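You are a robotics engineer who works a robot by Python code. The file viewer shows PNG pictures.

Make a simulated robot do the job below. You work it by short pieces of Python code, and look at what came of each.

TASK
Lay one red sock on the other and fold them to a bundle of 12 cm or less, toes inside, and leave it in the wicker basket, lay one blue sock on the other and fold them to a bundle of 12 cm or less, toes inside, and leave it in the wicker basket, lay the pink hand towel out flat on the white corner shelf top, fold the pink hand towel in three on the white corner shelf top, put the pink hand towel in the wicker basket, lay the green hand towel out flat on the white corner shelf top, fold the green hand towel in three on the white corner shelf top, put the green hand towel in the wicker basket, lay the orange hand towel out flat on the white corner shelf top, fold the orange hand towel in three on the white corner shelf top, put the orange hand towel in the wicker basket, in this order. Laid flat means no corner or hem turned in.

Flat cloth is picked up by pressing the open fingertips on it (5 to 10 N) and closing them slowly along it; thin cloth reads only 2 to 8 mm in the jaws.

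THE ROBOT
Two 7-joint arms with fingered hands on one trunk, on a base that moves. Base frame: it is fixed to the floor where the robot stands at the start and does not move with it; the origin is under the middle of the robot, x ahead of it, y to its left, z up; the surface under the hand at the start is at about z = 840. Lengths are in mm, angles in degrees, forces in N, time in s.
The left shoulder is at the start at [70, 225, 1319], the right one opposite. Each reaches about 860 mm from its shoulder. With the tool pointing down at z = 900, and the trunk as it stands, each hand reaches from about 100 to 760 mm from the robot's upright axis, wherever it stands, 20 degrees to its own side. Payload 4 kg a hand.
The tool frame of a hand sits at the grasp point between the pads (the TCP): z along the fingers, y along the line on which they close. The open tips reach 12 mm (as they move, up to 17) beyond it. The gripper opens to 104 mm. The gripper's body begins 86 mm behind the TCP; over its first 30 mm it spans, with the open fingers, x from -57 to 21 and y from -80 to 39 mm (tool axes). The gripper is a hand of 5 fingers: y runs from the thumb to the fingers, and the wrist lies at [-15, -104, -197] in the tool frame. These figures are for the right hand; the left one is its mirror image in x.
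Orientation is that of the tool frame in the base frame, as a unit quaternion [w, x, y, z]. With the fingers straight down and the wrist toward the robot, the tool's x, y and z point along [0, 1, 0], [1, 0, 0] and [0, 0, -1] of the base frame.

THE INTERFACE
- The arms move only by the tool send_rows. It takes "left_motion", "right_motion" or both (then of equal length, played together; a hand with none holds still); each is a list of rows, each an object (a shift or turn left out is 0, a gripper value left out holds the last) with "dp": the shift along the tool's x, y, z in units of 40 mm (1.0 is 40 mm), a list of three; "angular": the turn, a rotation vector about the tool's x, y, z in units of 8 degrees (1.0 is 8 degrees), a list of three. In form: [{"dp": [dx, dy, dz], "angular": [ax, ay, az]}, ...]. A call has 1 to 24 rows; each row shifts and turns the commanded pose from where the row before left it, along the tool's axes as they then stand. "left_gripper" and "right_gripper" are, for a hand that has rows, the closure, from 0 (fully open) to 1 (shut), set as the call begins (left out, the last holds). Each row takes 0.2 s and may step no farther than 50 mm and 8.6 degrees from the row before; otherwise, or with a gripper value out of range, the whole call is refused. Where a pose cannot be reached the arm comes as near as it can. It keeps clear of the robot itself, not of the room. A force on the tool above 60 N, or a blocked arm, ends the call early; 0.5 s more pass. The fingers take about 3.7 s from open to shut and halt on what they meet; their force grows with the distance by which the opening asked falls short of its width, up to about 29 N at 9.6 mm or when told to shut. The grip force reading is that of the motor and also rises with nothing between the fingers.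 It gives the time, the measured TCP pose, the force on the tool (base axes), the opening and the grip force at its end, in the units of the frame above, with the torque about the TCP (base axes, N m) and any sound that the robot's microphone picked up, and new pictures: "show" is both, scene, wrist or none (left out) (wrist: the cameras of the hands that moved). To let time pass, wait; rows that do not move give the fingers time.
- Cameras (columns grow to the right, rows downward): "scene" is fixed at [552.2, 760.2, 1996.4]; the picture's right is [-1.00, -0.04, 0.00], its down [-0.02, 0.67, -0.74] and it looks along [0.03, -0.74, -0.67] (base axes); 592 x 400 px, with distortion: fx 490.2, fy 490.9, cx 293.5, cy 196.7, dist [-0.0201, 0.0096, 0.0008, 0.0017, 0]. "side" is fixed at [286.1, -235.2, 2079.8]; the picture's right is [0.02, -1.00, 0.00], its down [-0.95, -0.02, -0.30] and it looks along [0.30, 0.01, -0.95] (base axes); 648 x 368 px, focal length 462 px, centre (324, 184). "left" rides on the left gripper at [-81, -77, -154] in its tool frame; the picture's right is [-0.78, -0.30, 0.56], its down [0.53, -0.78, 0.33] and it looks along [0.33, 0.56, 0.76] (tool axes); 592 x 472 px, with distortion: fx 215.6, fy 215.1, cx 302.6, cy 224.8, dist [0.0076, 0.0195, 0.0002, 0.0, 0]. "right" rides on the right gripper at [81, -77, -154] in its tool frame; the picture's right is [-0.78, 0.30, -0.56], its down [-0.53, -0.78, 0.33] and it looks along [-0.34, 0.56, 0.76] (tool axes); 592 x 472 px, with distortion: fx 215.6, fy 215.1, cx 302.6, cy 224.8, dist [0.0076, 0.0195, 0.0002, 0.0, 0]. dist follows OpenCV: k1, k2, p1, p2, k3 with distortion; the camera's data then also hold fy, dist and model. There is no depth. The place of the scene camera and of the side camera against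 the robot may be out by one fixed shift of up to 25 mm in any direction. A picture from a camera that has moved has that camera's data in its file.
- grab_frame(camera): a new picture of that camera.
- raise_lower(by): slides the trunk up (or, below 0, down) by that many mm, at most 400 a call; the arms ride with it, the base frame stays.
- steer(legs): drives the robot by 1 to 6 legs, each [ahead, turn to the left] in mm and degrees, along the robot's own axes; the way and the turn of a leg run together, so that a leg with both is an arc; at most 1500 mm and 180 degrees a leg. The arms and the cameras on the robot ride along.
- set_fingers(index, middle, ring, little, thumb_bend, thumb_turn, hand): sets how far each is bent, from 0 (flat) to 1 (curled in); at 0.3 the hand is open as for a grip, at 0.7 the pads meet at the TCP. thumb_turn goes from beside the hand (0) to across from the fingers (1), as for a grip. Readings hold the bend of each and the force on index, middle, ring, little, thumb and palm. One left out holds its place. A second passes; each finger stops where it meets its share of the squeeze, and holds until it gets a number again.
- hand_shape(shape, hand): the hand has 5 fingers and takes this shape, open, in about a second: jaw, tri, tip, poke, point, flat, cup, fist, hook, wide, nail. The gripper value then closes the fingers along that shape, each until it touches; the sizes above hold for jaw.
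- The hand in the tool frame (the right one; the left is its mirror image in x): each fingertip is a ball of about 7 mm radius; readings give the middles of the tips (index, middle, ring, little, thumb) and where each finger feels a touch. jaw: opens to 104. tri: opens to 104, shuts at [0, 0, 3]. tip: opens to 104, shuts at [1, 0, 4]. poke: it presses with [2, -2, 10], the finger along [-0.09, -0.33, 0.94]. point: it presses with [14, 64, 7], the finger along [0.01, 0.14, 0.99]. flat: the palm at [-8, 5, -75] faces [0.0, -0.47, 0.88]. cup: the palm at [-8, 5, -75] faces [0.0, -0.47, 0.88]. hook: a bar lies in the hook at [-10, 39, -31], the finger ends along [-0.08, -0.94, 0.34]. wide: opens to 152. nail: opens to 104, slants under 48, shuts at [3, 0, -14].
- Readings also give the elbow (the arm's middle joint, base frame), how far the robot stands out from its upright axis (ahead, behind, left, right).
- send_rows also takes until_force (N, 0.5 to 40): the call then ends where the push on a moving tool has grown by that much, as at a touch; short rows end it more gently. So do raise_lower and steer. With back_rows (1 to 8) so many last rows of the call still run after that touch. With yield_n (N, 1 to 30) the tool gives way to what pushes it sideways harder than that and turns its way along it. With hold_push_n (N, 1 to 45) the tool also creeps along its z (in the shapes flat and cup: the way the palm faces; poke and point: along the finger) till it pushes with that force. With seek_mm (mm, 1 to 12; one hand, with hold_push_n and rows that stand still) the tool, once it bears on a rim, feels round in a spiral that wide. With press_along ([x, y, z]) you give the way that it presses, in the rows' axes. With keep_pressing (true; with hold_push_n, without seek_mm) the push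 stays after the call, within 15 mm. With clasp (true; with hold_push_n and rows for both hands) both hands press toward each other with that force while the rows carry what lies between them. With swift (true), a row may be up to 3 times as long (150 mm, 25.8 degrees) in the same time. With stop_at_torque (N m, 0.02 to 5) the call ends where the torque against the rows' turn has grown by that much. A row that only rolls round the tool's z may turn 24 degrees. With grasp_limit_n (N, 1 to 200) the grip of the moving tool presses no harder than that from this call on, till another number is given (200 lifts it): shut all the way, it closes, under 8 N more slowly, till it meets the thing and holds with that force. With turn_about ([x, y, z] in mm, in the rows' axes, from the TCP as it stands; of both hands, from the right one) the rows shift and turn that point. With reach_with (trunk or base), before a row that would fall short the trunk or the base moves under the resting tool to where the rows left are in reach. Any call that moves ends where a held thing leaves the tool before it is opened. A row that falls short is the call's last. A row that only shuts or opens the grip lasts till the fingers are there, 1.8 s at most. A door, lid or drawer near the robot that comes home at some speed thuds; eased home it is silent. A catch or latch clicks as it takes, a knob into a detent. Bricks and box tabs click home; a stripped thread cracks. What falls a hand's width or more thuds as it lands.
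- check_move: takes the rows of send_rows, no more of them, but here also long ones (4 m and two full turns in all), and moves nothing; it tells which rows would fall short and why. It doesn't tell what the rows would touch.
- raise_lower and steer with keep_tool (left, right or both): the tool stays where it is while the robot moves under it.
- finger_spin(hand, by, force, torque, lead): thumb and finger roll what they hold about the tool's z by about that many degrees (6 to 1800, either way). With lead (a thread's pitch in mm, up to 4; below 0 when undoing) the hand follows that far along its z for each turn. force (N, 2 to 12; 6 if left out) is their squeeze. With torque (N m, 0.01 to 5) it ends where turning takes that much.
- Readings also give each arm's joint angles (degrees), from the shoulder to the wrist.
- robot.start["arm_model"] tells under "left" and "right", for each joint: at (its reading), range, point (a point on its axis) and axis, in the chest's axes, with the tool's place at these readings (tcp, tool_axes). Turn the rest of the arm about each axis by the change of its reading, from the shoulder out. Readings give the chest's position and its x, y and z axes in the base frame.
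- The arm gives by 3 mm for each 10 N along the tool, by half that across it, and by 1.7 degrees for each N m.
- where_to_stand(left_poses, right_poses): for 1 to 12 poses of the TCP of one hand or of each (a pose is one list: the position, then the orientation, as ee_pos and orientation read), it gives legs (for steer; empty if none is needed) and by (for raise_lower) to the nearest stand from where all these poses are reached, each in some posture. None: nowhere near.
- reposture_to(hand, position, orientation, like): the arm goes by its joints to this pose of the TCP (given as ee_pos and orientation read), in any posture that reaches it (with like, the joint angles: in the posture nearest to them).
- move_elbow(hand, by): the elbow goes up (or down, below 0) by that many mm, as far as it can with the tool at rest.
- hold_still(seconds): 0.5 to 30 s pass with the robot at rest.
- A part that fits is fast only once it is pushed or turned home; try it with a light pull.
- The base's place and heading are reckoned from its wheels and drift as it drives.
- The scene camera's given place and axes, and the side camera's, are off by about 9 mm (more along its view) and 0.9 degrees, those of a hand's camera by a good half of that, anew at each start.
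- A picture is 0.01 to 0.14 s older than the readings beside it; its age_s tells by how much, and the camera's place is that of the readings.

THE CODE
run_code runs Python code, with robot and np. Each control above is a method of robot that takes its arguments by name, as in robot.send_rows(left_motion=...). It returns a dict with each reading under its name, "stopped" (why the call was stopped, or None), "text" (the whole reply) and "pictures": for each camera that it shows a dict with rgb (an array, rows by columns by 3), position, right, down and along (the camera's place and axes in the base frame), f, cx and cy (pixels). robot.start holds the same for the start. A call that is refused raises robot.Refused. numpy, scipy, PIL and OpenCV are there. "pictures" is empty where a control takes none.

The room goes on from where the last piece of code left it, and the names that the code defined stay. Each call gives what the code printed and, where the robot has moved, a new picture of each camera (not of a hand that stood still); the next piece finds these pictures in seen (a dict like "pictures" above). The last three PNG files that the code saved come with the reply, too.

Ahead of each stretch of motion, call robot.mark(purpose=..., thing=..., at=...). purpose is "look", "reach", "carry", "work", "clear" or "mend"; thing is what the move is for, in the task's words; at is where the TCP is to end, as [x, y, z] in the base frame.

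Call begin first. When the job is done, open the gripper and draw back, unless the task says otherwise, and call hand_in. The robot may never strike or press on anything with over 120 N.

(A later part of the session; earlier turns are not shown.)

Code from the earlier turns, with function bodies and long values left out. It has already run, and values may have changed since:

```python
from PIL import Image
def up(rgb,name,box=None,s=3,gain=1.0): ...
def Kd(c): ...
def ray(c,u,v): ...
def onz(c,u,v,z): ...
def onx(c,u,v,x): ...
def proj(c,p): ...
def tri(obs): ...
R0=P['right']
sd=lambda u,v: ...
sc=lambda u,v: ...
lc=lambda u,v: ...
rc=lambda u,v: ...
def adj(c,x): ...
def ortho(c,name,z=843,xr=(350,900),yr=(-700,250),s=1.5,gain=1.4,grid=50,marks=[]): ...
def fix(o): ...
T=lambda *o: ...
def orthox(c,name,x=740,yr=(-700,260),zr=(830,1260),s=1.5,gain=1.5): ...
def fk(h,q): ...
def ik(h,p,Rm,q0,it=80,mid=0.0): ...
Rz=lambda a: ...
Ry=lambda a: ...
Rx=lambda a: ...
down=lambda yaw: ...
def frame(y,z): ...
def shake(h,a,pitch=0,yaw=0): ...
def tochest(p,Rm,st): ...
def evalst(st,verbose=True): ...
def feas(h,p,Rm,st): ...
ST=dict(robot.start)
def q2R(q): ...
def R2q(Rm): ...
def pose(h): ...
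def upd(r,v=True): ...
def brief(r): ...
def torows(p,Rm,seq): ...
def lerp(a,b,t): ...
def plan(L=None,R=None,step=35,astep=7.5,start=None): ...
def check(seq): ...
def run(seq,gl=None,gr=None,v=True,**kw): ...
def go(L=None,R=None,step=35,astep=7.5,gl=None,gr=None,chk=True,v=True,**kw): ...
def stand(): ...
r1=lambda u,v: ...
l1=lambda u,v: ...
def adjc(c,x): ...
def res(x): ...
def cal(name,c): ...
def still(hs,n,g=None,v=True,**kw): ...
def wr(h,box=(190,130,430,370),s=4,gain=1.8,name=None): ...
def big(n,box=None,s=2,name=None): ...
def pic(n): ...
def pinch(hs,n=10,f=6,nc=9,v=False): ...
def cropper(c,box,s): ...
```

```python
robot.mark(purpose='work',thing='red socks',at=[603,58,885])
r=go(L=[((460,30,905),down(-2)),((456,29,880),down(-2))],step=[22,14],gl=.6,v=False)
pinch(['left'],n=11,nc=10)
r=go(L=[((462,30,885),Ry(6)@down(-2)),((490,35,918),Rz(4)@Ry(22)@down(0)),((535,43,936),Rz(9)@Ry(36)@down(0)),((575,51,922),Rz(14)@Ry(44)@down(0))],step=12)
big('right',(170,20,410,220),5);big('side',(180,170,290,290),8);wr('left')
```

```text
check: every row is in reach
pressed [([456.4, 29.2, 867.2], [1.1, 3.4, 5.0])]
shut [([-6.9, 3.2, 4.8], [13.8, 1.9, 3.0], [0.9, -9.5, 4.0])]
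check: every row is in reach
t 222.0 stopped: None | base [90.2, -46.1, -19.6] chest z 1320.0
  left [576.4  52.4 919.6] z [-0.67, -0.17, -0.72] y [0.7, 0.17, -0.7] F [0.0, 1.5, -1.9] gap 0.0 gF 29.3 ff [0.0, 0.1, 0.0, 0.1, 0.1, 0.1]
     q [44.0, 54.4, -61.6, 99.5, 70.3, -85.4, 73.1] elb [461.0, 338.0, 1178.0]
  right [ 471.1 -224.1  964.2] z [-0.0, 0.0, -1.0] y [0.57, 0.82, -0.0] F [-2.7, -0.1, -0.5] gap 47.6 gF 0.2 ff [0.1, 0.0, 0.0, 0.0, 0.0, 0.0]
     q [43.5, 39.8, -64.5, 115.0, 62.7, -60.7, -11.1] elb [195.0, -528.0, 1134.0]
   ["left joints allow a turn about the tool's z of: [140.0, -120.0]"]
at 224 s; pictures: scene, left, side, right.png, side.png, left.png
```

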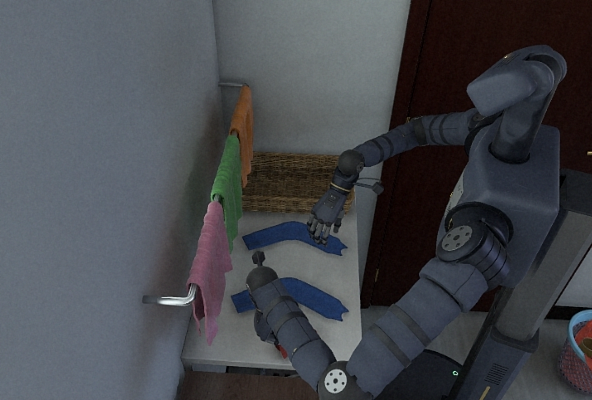

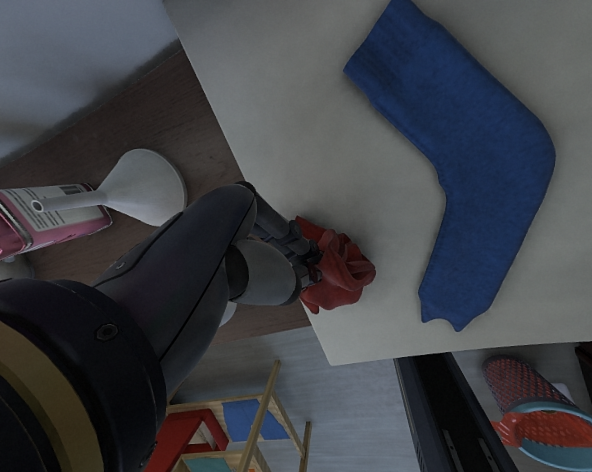

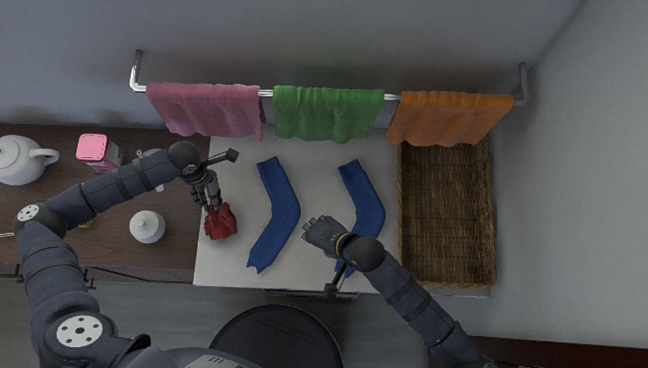

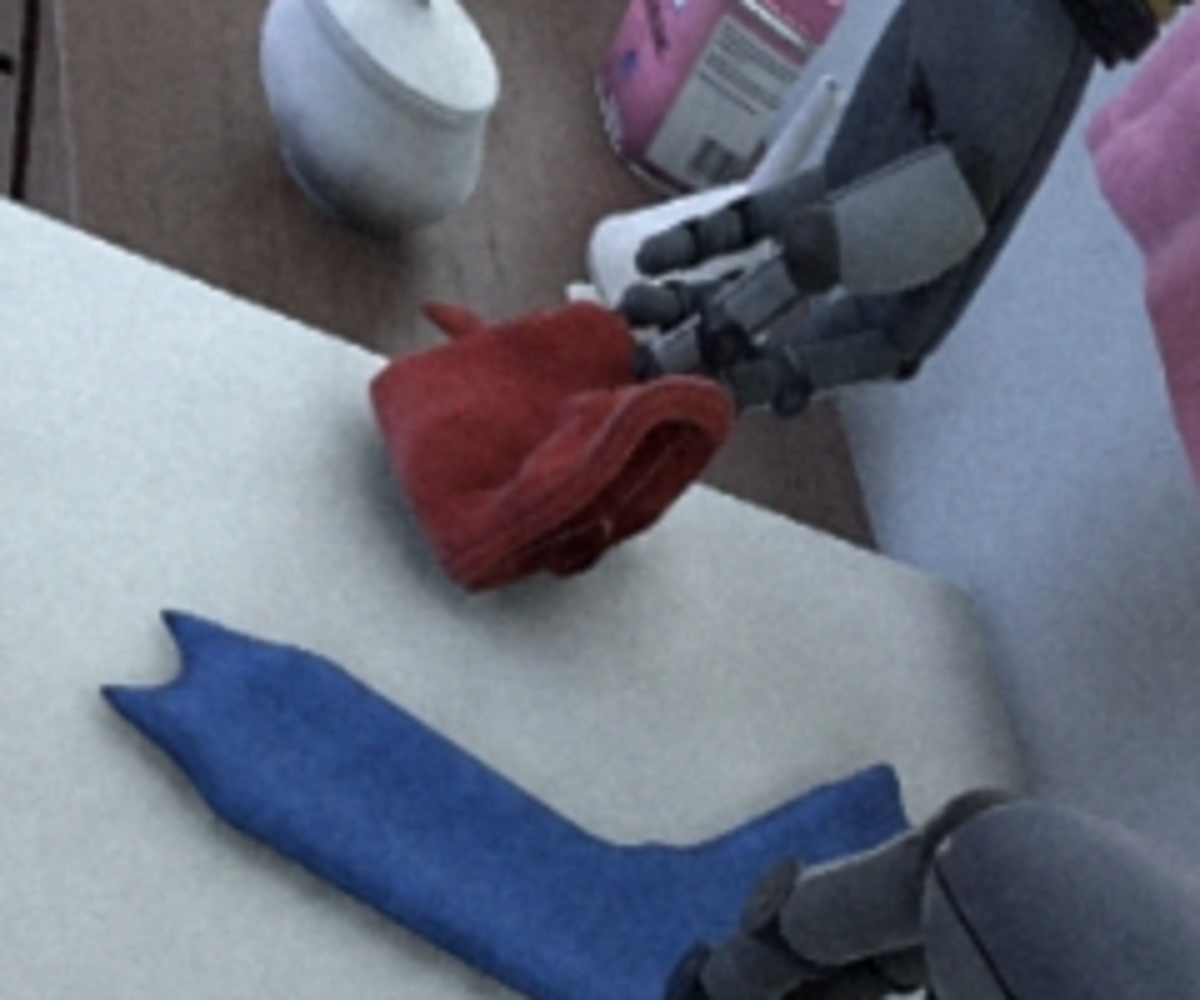

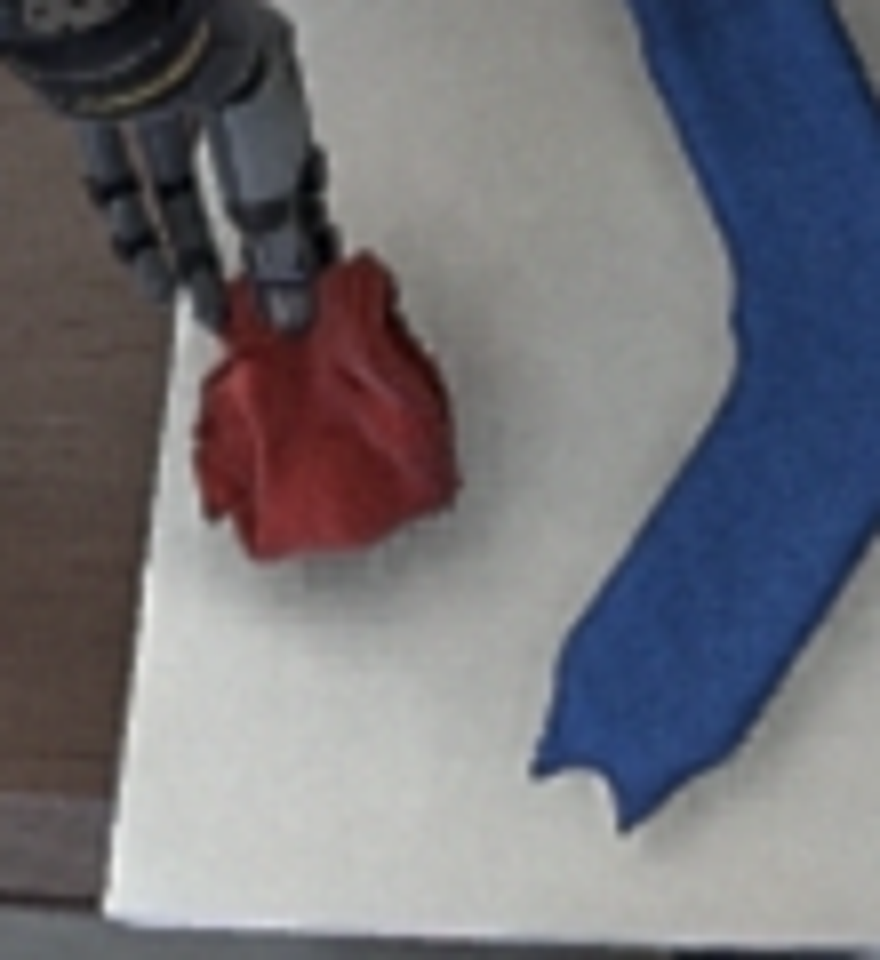

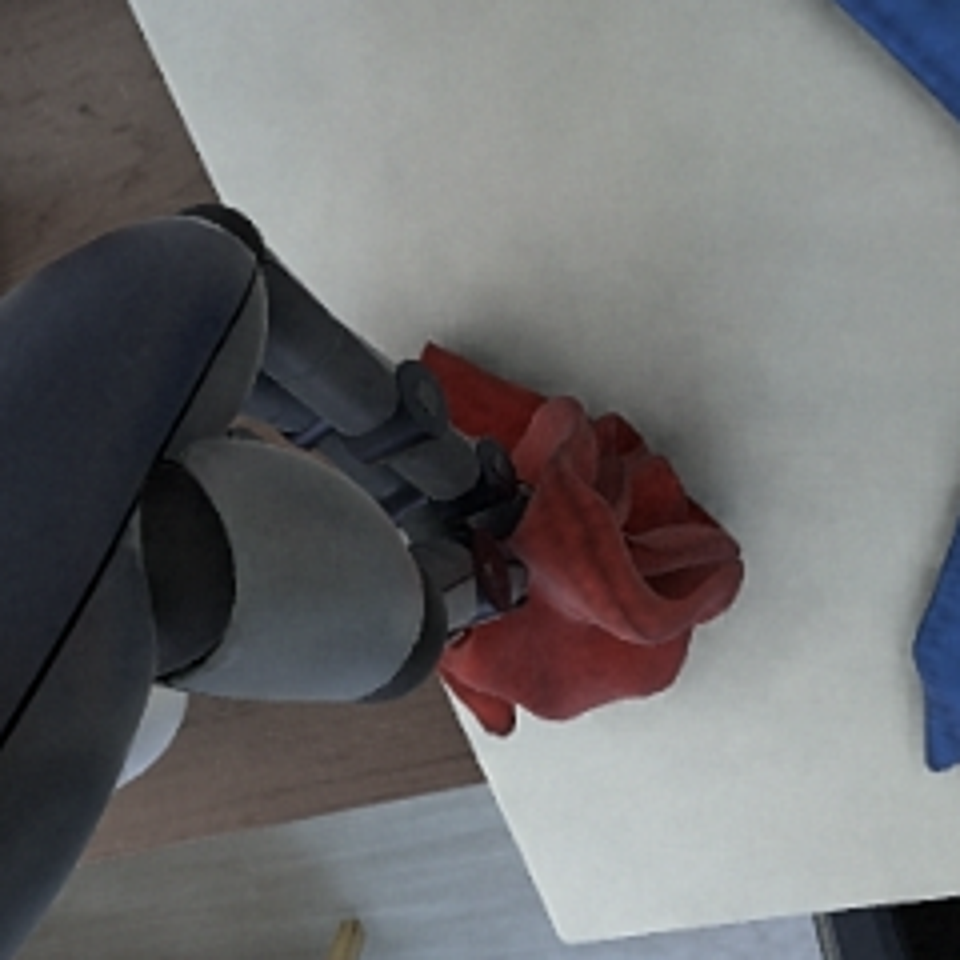

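```python
r=go(L=[((592,55,898),Rz(14)@Ry(46)@down(0)),((598,55,878),Rz(14)@Ry(46)@down(0))],step=9,v=False)
r=still(['left'],3,.8,v=False)
robot.mark(purpose='clear',thing='red socks',at=[600,130,985])
r=go(L=[((616,60,890),Rz(14)@Ry(38)@down(0)),((625,70,935),Rz(5)@Ry(15)@down(0)),((600,130,985),down(-45))],step=[8,15,22],gl=.7)
big('right',(200,40,380,190),6.5);wr('left',(280,150,560,430),4);ortho(pic('side'),'o1.png',z=862,xr=(470,660),yr=(-30,150),s=5,gain=1.6,grid=20);
```

```text
check: every row is in reach
check: every row is in reach
t 235.3 stopped: None | base [90.2, -46.1, -19.6] chest z 1320.0
  left [601.1 129.8 985.2] z [-0.0, 0.0, -1.0] y [0.7, -0.71, -0.0] F [1.1, -1.9, -0.4] gap 31.8 gF 0.0 ff [0.0, 0.1, 0.0, 0.1, 0.0, 0.1]
     q [38.6, 87.6, -65.4, 123.0, 59.4, -33.4, 21.4] elb [369.0, 447.0, 1300.1]
  right [ 470.9 -224.2  964.2] z [-0.0, 0.0, -1.0] y [0.57, 0.82, -0.0] F [-2.8, 0.0, -0.4] gap 47.6 gF 0.0 ff [0.0, 0.0, 0.0, 0.0, 0.1, 0.0]
     q [43.5, 39.8, -64.5, 115.0, 62.7, -60.7, -11.1] elb [195.0, -528.0, 1134.0]
   ["left joints allow a turn about the tool's z of: [0.0, -140.0]"]
at 235 s; pictures: scene, left, side, right.png, left.png, o1.png
```

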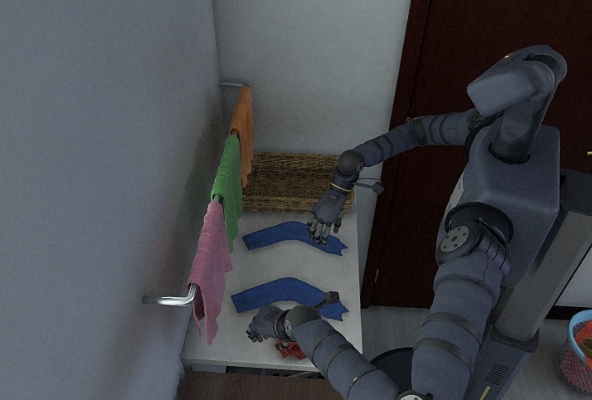

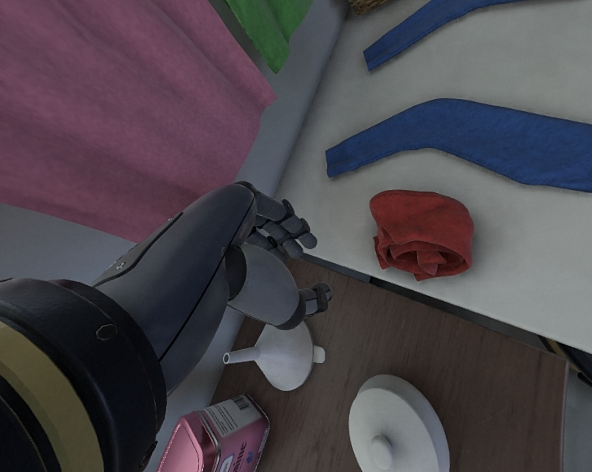

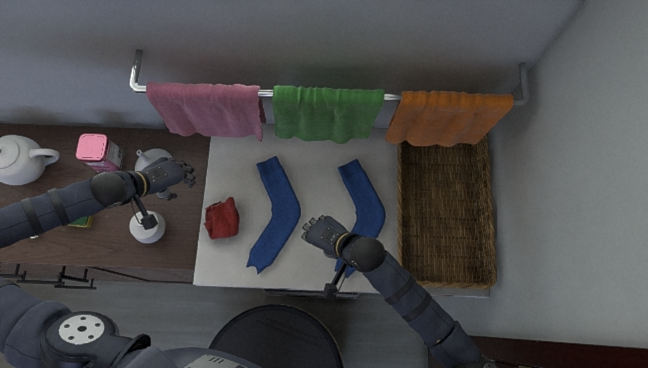

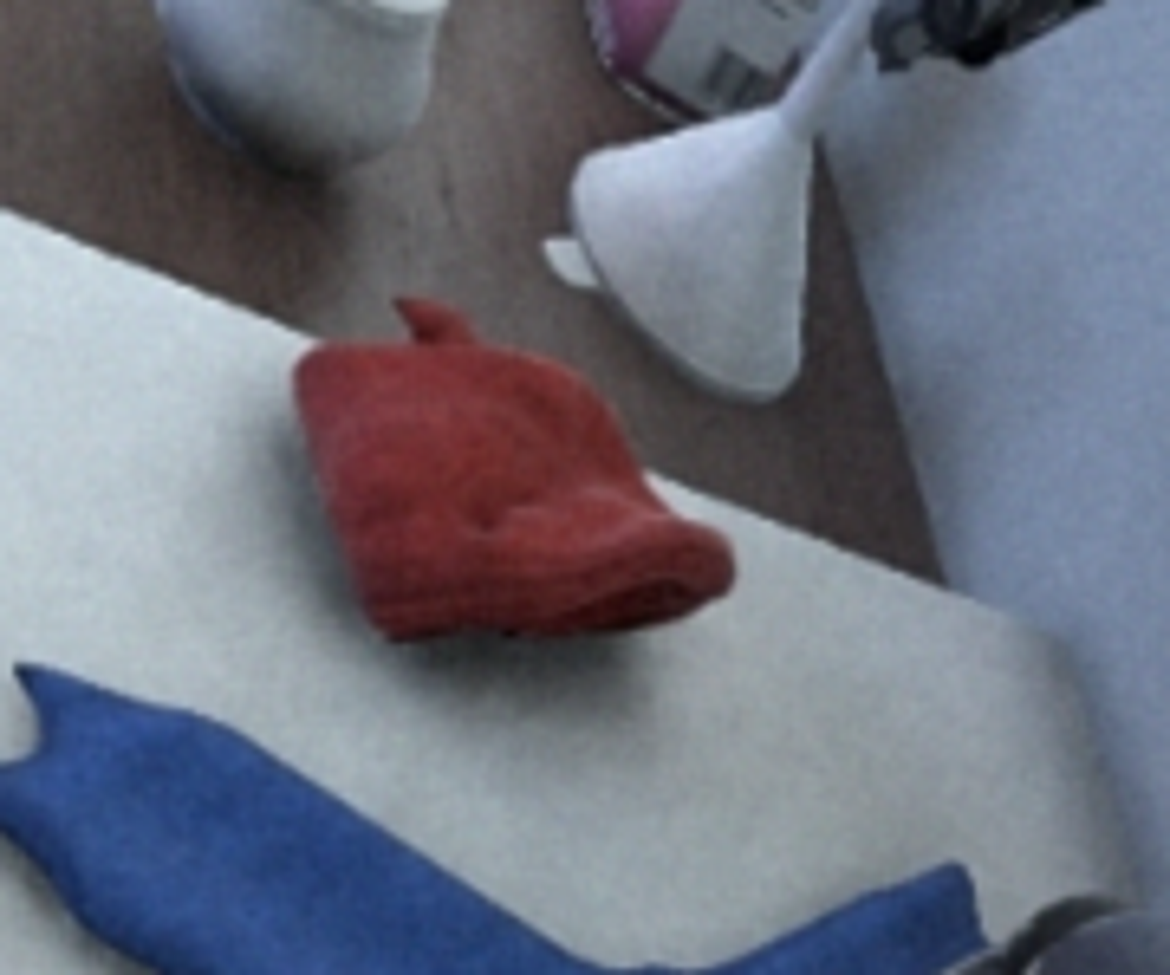

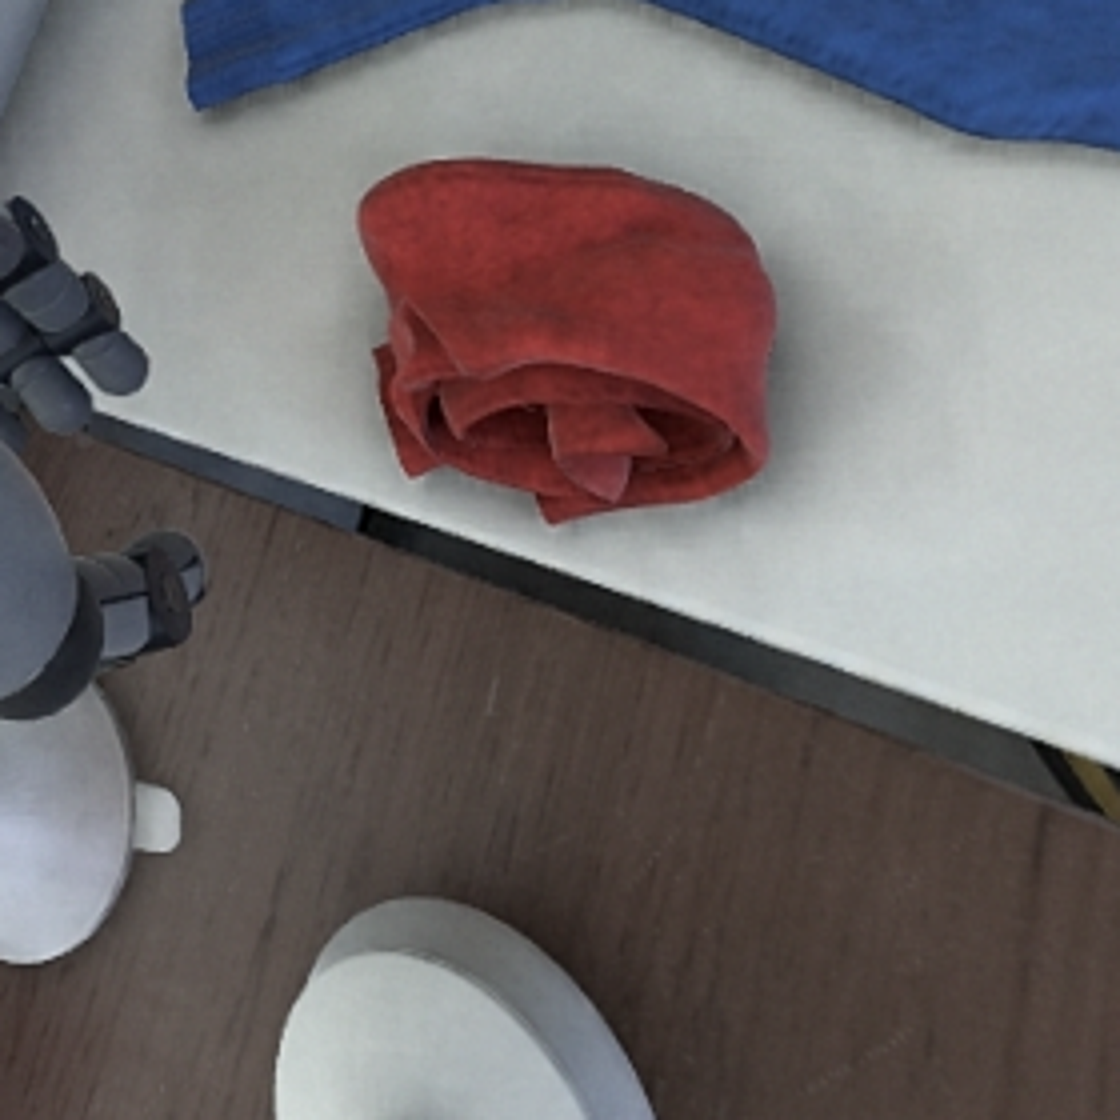

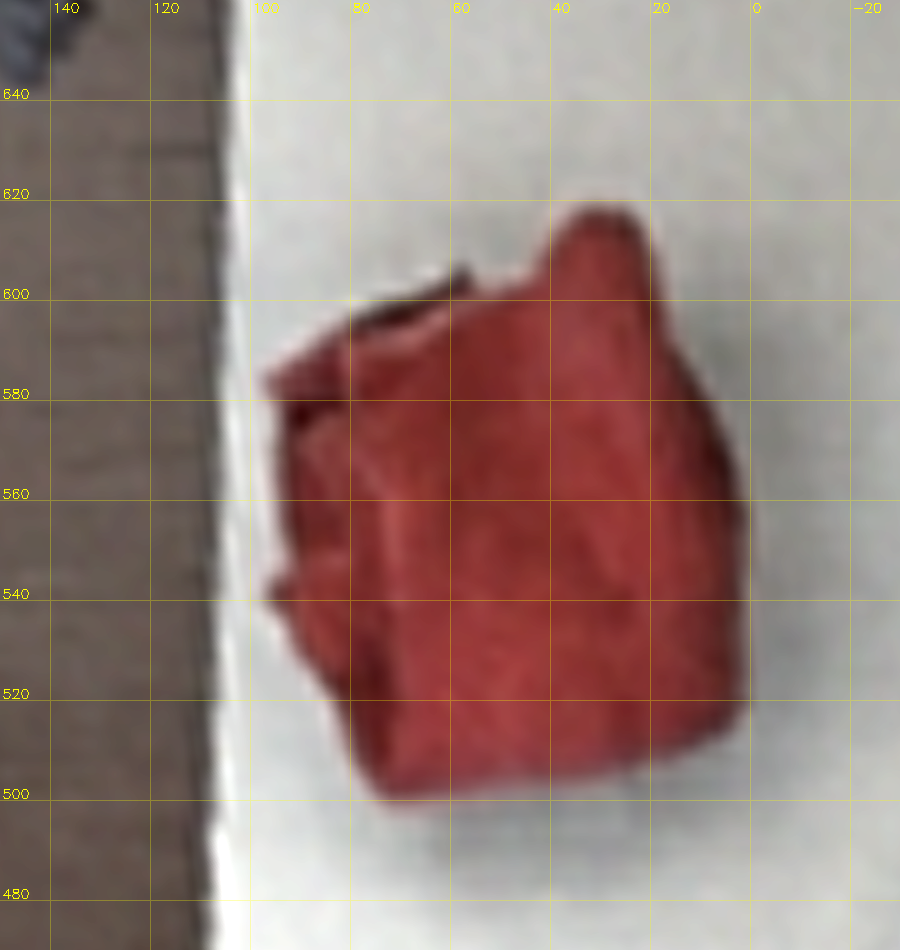

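```python
cl=pic('left');cr=pic('right');cs=pic('side');cc=pic('scene')
a=cropper(cl,(280,150),4);b=cropper(cr,(200,40),6.5)
print('toe tip',tri([a(612,501),b(396,298)]),tri([a(668,452),b(396,298)]))
print('heel tip',tri([a(362,200),b(733,560)]),'near left',tri([a(768,450),b(297,365)]))
print('top left edge',tri([a(560,365),b(480,345)]))
# basket from the pictures taken so far
for nm,c_ in(('side',cs),):
    ortho(c_,'o1.png',z=925,xr=(360,860),yr=(-700,-390),s=2.2,gain=2.2)
ortho(cal('right',R0),'o2.png',z=925,xr=(360,860),yr=(-700,-390),s=2.2,gain=2.4)
ortho(cal('right',R0),'o3.png',z=848,xr=(360,860),yr=(-700,-390),s=2.2,gain=2.4)
im=np.hstack([np.array(Image.open(f)) for f in('o1.png','o2.png','o3.png')]);Image.fromarray(im).save('o4.png')
import os
for f in('o1.png','o2.png','o3.png'): os.remove(f)
```

```text
toe tip (array([528.2,  95.7, 869.3]), [0.1, 0.1]) (array([519.5,  80.9, 880.1]), [1.6, 1.6])
heel tip (array([611.8,  24.3, 886.2]), [0.2, 0.2]) near left (array([500.4,  71.1, 859.3]), [0.7, 0.7])
top left edge (array([542.1,  67.3, 886.8]), [2.5, 2.5])
at 235 s; pictures: none, as the robot has not moved
```

View /workdir/runs/start0/o4.png

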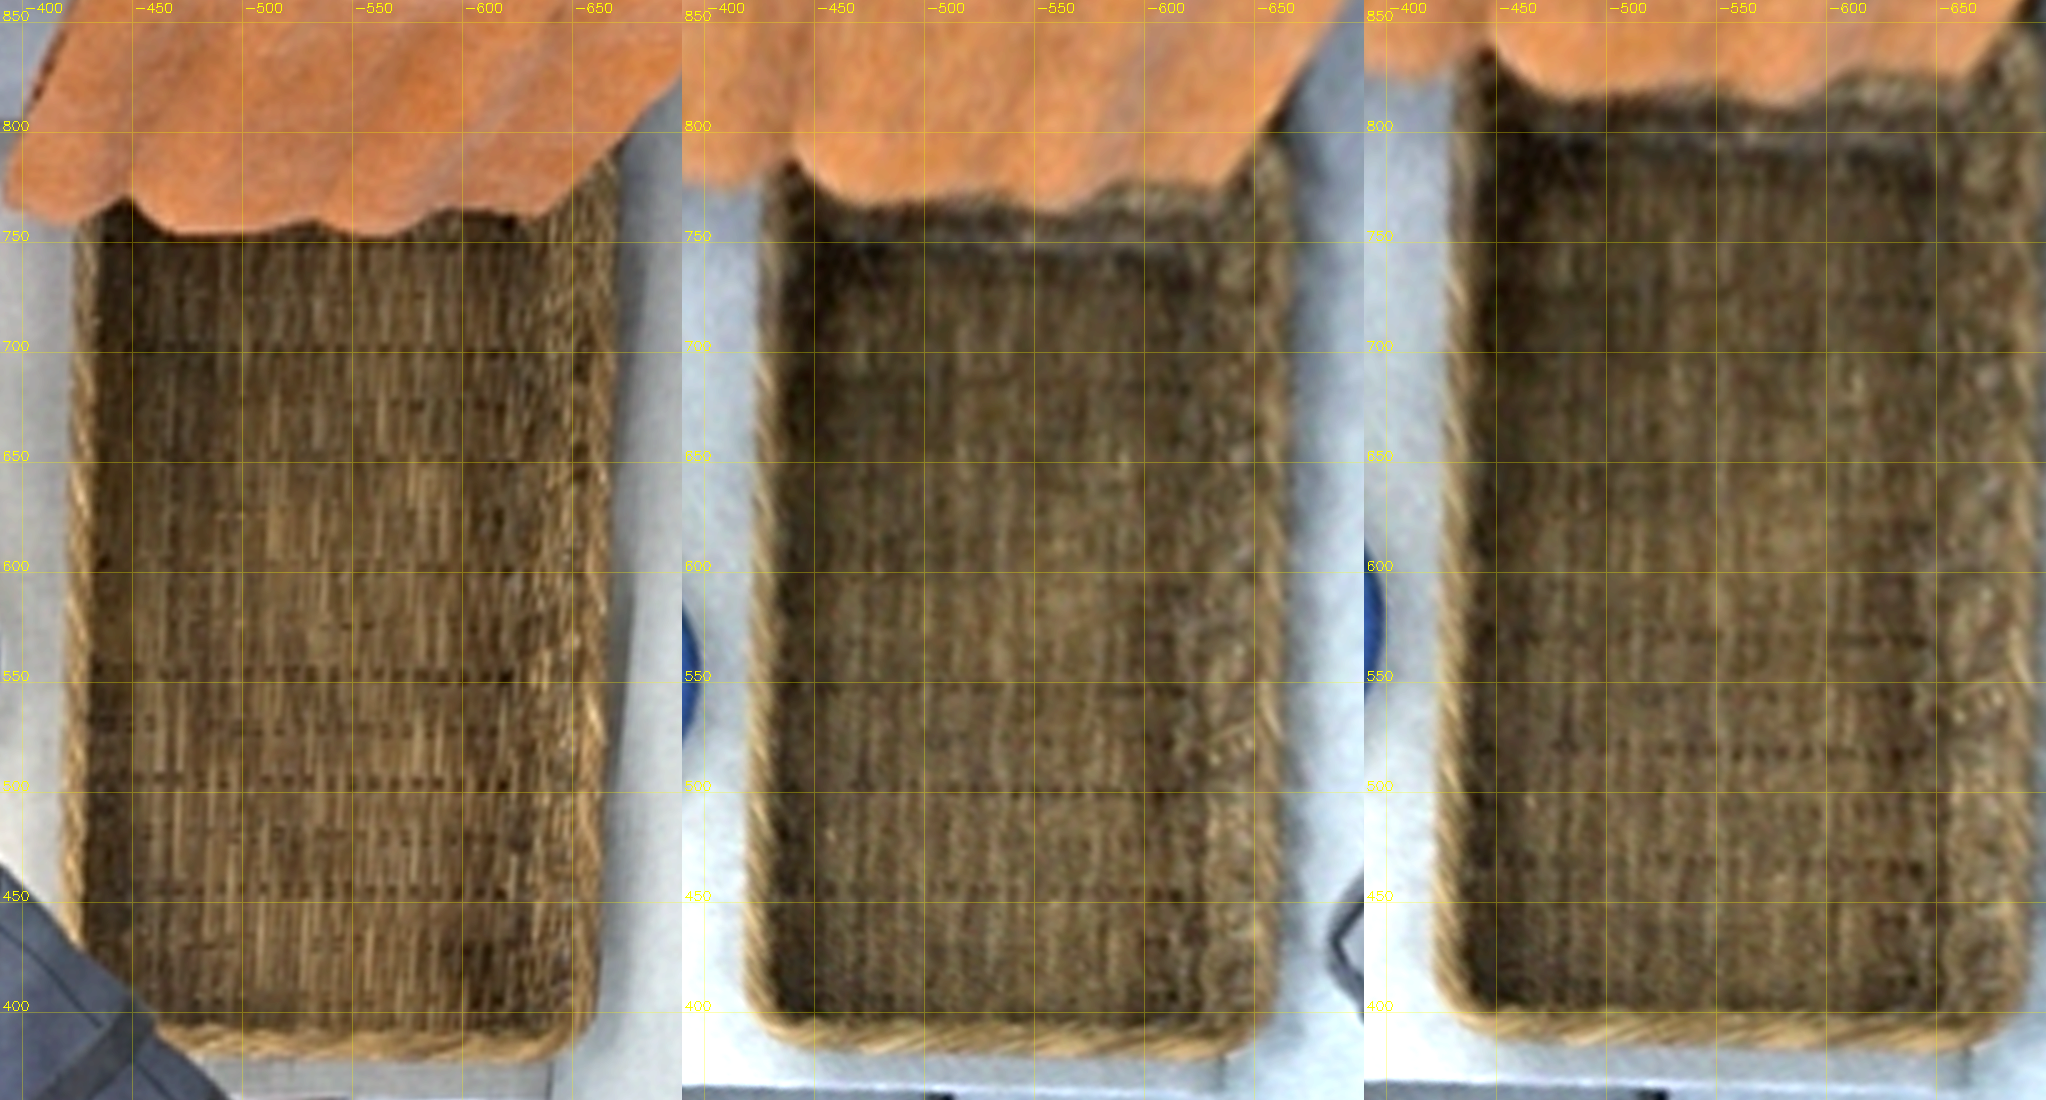

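```python
robot.mark(purpose='reach',thing='red socks',at=[545,48,860])
r=go(L=[((600,220,1020),down(-40)),((600,230,1025),down(-40)),((600,230,1025),down(-40))],R=[((520,-20,965),down(85)),((545,48,925),down(95)),((545,48,861),down(96))],step=[34,24,16],gr=0.0)
wr('right');big('left',(300,80,520,300),5)
```

```text
check: every row is in reach
t 238.7 stopped: None | base [90.2, -46.1, -19.6] chest z 1319.7
  left [ 600.   230.4 1024.9] z [-0.0, 0.0, -1.0] y [0.77, -0.64, -0.0] F [-0.3, -0.2, 1.8] gap 31.8 gF 0.0 ff [0.0, 0.0, 0.0, 0.0, 0.0, 0.0]
     q [41.3, 104.6, -69.4, 120.8, 86.9, -24.3, -1.8] elb [306.0, 464.0, 1372.9]
  right [545.4  48.7 861.3] z [0.0, 0.01, -1.0] y [-0.1, 0.99, 0.01] F [-1.2, -1.8, 0.8] gap 101.7 gF 0.1 ff [0.0, 0.0, 0.1, 0.1, 0.1, 0.1]
     q [53.4, -14.6, -85.5, 50.1, 86.8, -55.9, -61.8] elb [356.0, -266.0, 1134.0]
   ["left joints allow a turn about the tool's z of: [0.0, 0.0]", "right joints allow a turn about the tool's z of: [80.0, 0.0]"]
at 239 s; pictures: scene, right, left, side, right.png, left.png
```

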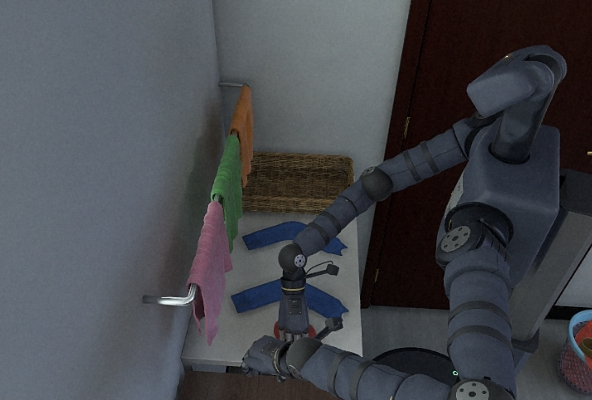

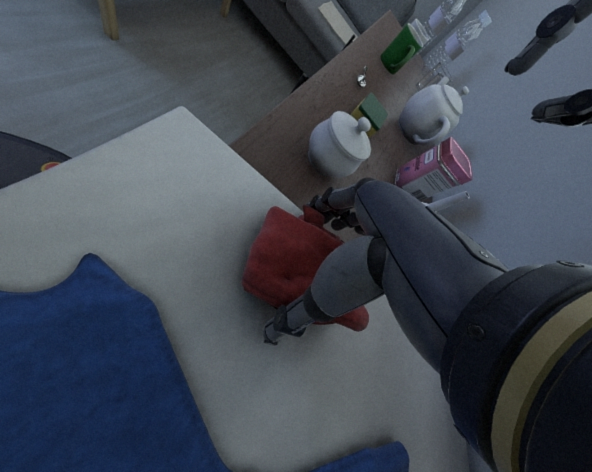

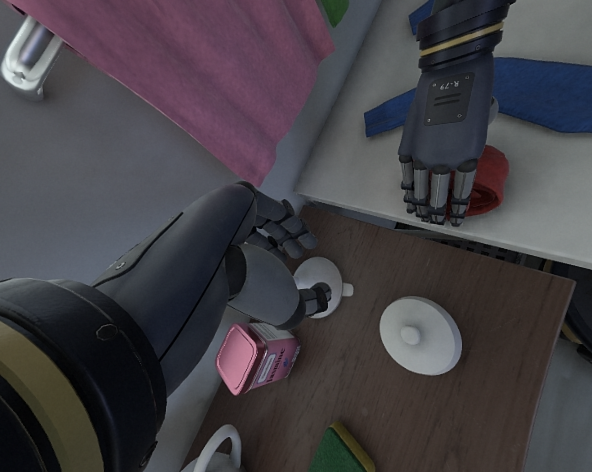

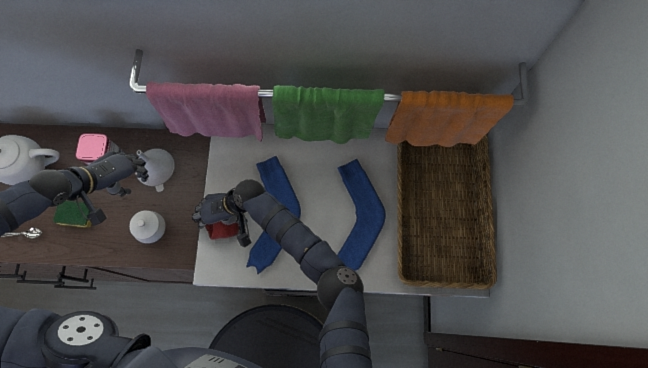

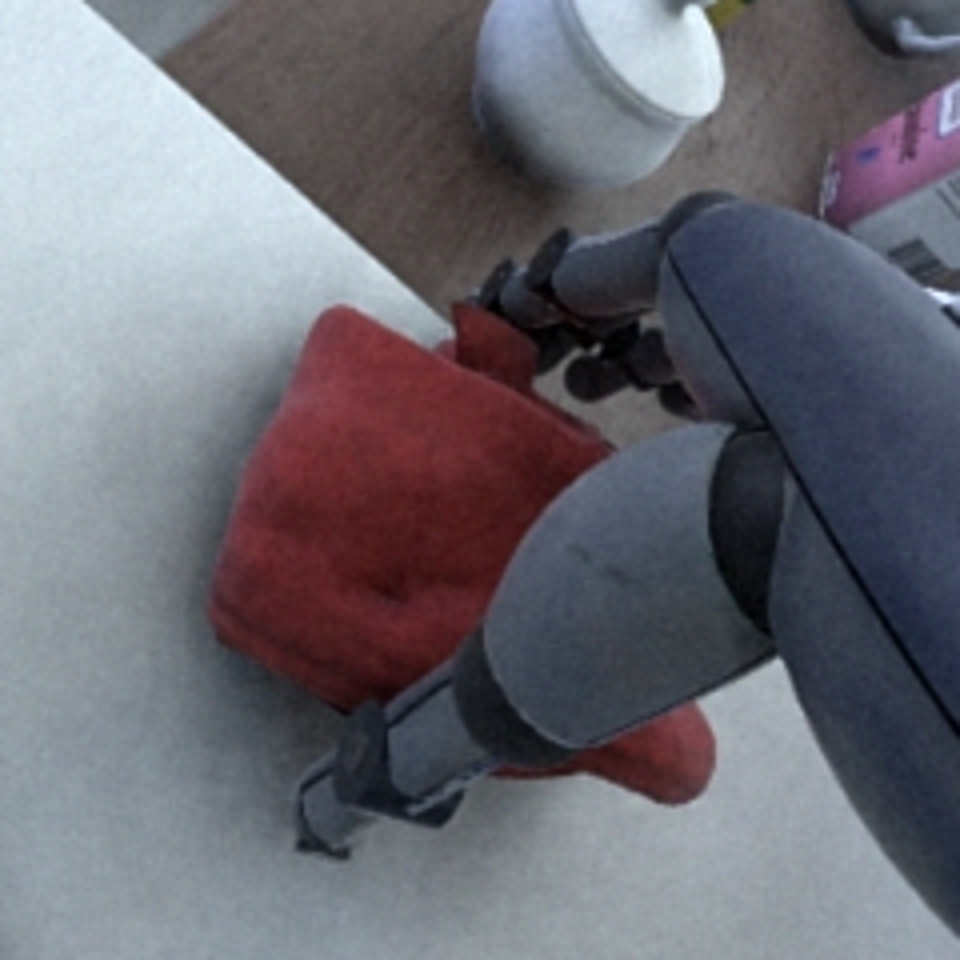

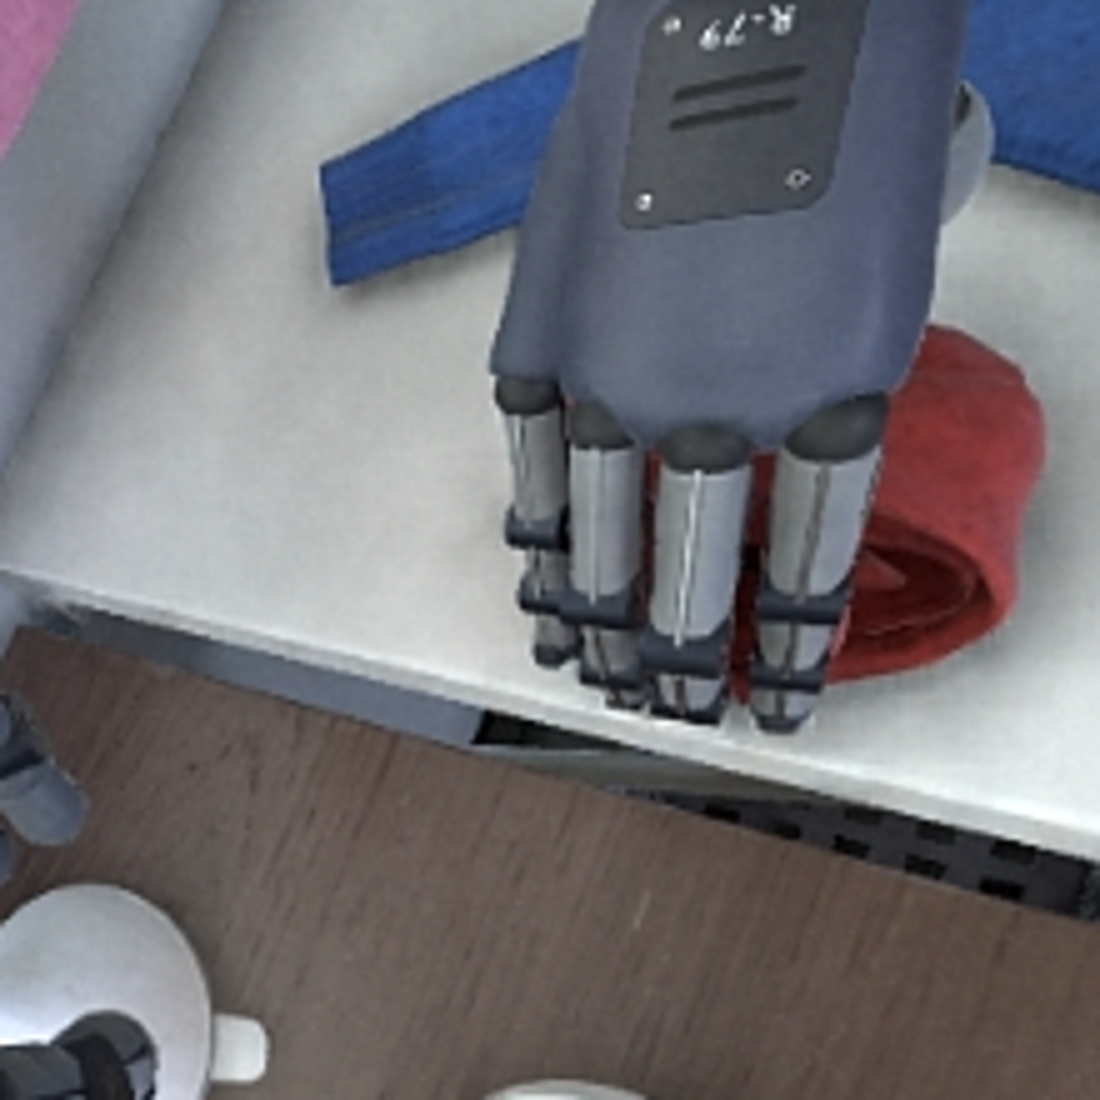

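```python
r=go(R=[((545,48,855),None)],step=4,v=False)
r=still(['right'],11,.62)
wr('right');big('left',(380,120,520,250),8)
```

```text
check: every row is in reach
t 243.0 stopped: None | base [90.2, -46.1, -19.6] chest z 1319.7
  left [ 599.9  230.6 1024.9] z [-0.0, 0.0, -1.0] y [0.77, -0.64, -0.0] F [-0.4, -0.2, 1.8] gap 31.8 gF 0.0 ff [0.0, 0.1, 0.1, 0.0, 0.1, 0.0]
     q [41.3, 104.6, -69.4, 120.8, 86.9, -24.3, -1.8] elb [306.0, 464.0, 1372.9]
  right [545.1  48.  855. ] z [0.0, 0.01, -1.0] y [-0.1, 0.99, 0.01] F [-1.7, -1.4, 0.2] gap 20.4 gF 1.0 ff [0.0, 0.1, 0.1, 0.1, 0.0, 0.0]
     q [52.8, -14.8, -85.5, 49.1, 86.7, -55.6, -62.7] elb [354.0, -265.0, 1131.0]
   ["right joints allow a turn about the tool's z of: [80.0, 0.0]"]
at 243 s; pictures: scene, right, side, right.png, left.png
```

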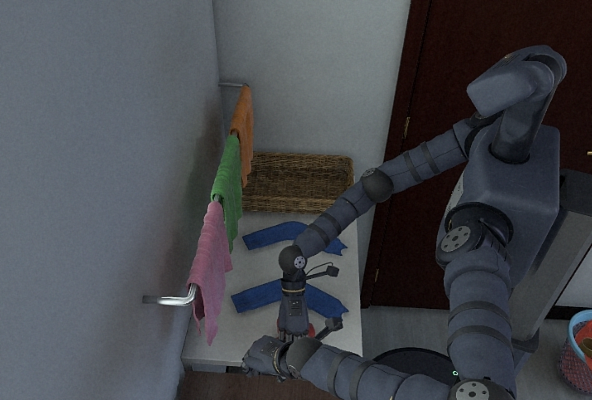

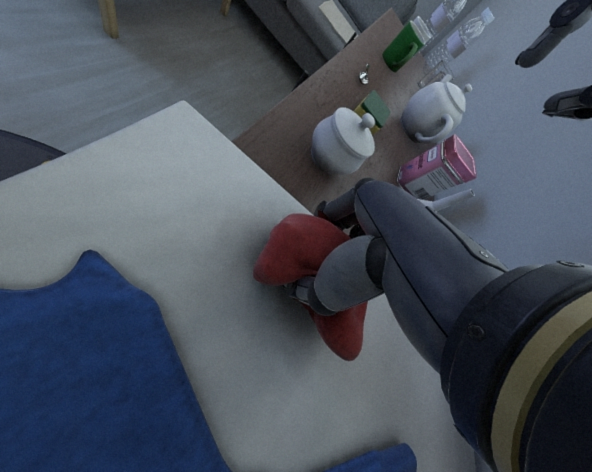

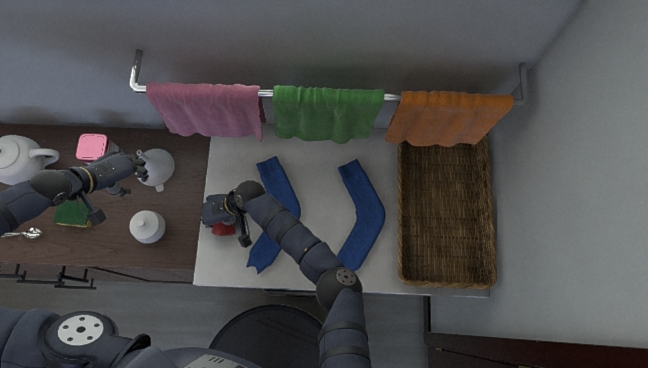

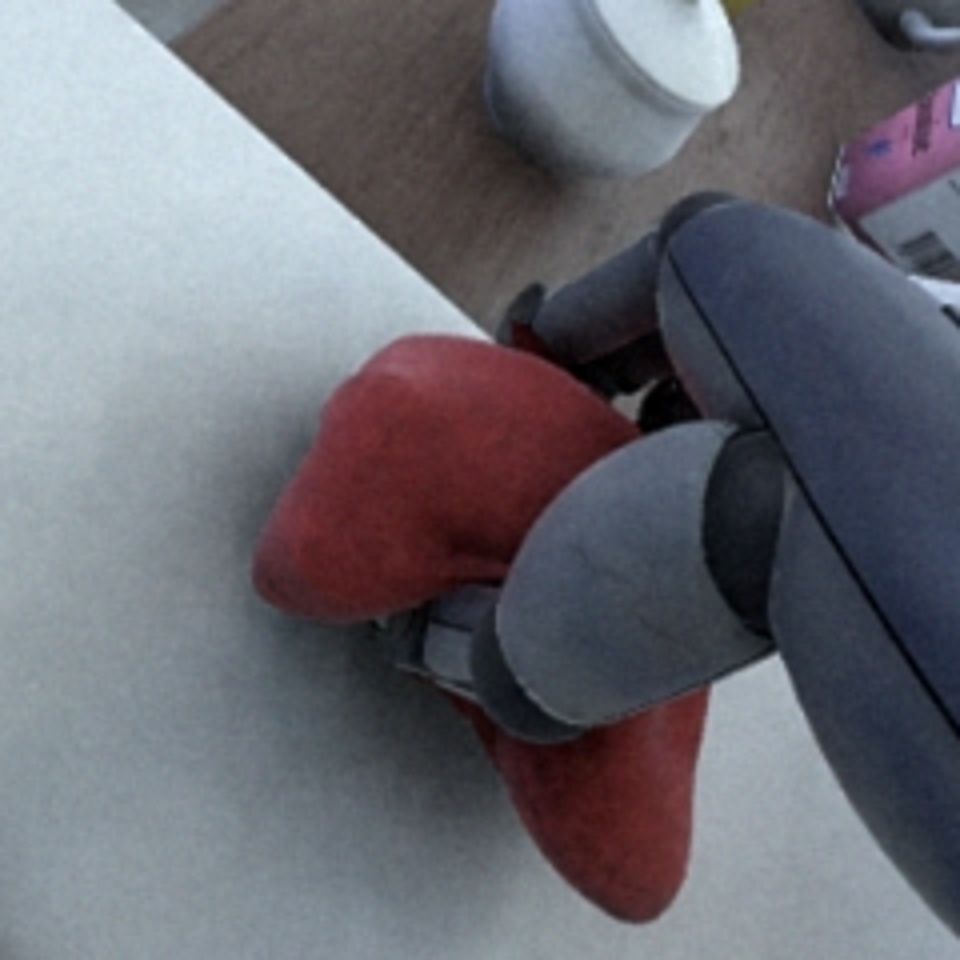

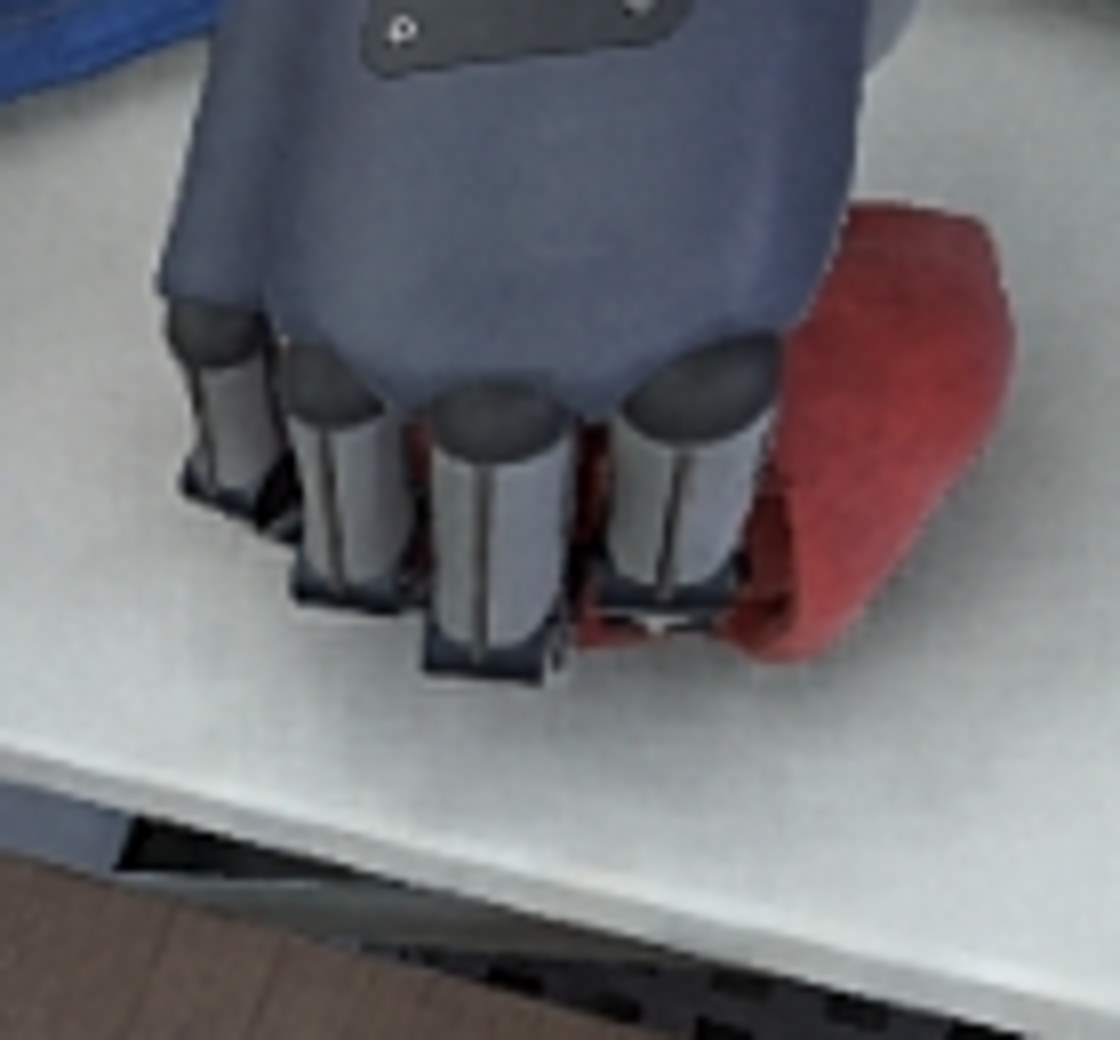

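```python
print(ST['right_fingertips'],ST['right_bend'])
r=still(['right'],3,.72,v=False);print(ST['right_fingertips'],ST['right_finger_gap'],ST['right_gripper_force'])
robot.mark(purpose='carry',thing='red socks',at=[735,-590,866])
r=go(R=[((545,46,880),None),((540,20,930),down(88))],step=[10,16])
wr('right');big('left',(340,60,520,250),6)
```

```text
[[6.4, 14.9, 3.8], [-10.6, 16.8, 4.8], [-27.8, 11.4, 0.2], [-42.9, 12.7, -12.3], [0.0, -18.9, 1.7]] [0.64, 0.63, 0.68, 0.68, 0.61, 1.0]
[[6.5, 21.3, 4.1], [-11.7, 21.5, 4.3], [-28.1, 22.3, 0.5], [-43.7, 24.2, -12.7], [0.8, -22.8, 3.1]] 26.7 0.1
check: every row is in reach
t 246.7 stopped: None | base [90.2, -46.1, -19.6] chest z 1319.7
  left [ 599.8  230.2 1025. ] z [-0.0, 0.0, -1.0] y [0.77, -0.64, -0.0] F [-0.3, -0.1, 1.7] gap 31.8 gF 0.2 ff [0.0, 0.0, 0.0, 0.1, 0.0, 0.0]
     q [41.3, 104.6, -69.4, 120.7, 86.9, -24.3, -1.8] elb [306.0, 464.0, 1372.9]
  right [540.   19.4 930.8] z [-0.0, -0.0, -1.0] y [0.03, 1.0, -0.0] F [-2.7, -0.6, -1.5] gap 26.7 gF 0.1 ff [0.1, 0.0, 0.1, 0.0, 0.1, 0.0]
     q [59.8, -4.2, -85.4, 71.8, 81.7, -56.5, -39.5] elb [365.0, -332.0, 1156.0]
   ["right joints allow a turn about the tool's z of: [100.0, -30.0]"]
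at 248 s; pictures: scene, right, side, right.png, left.png
```

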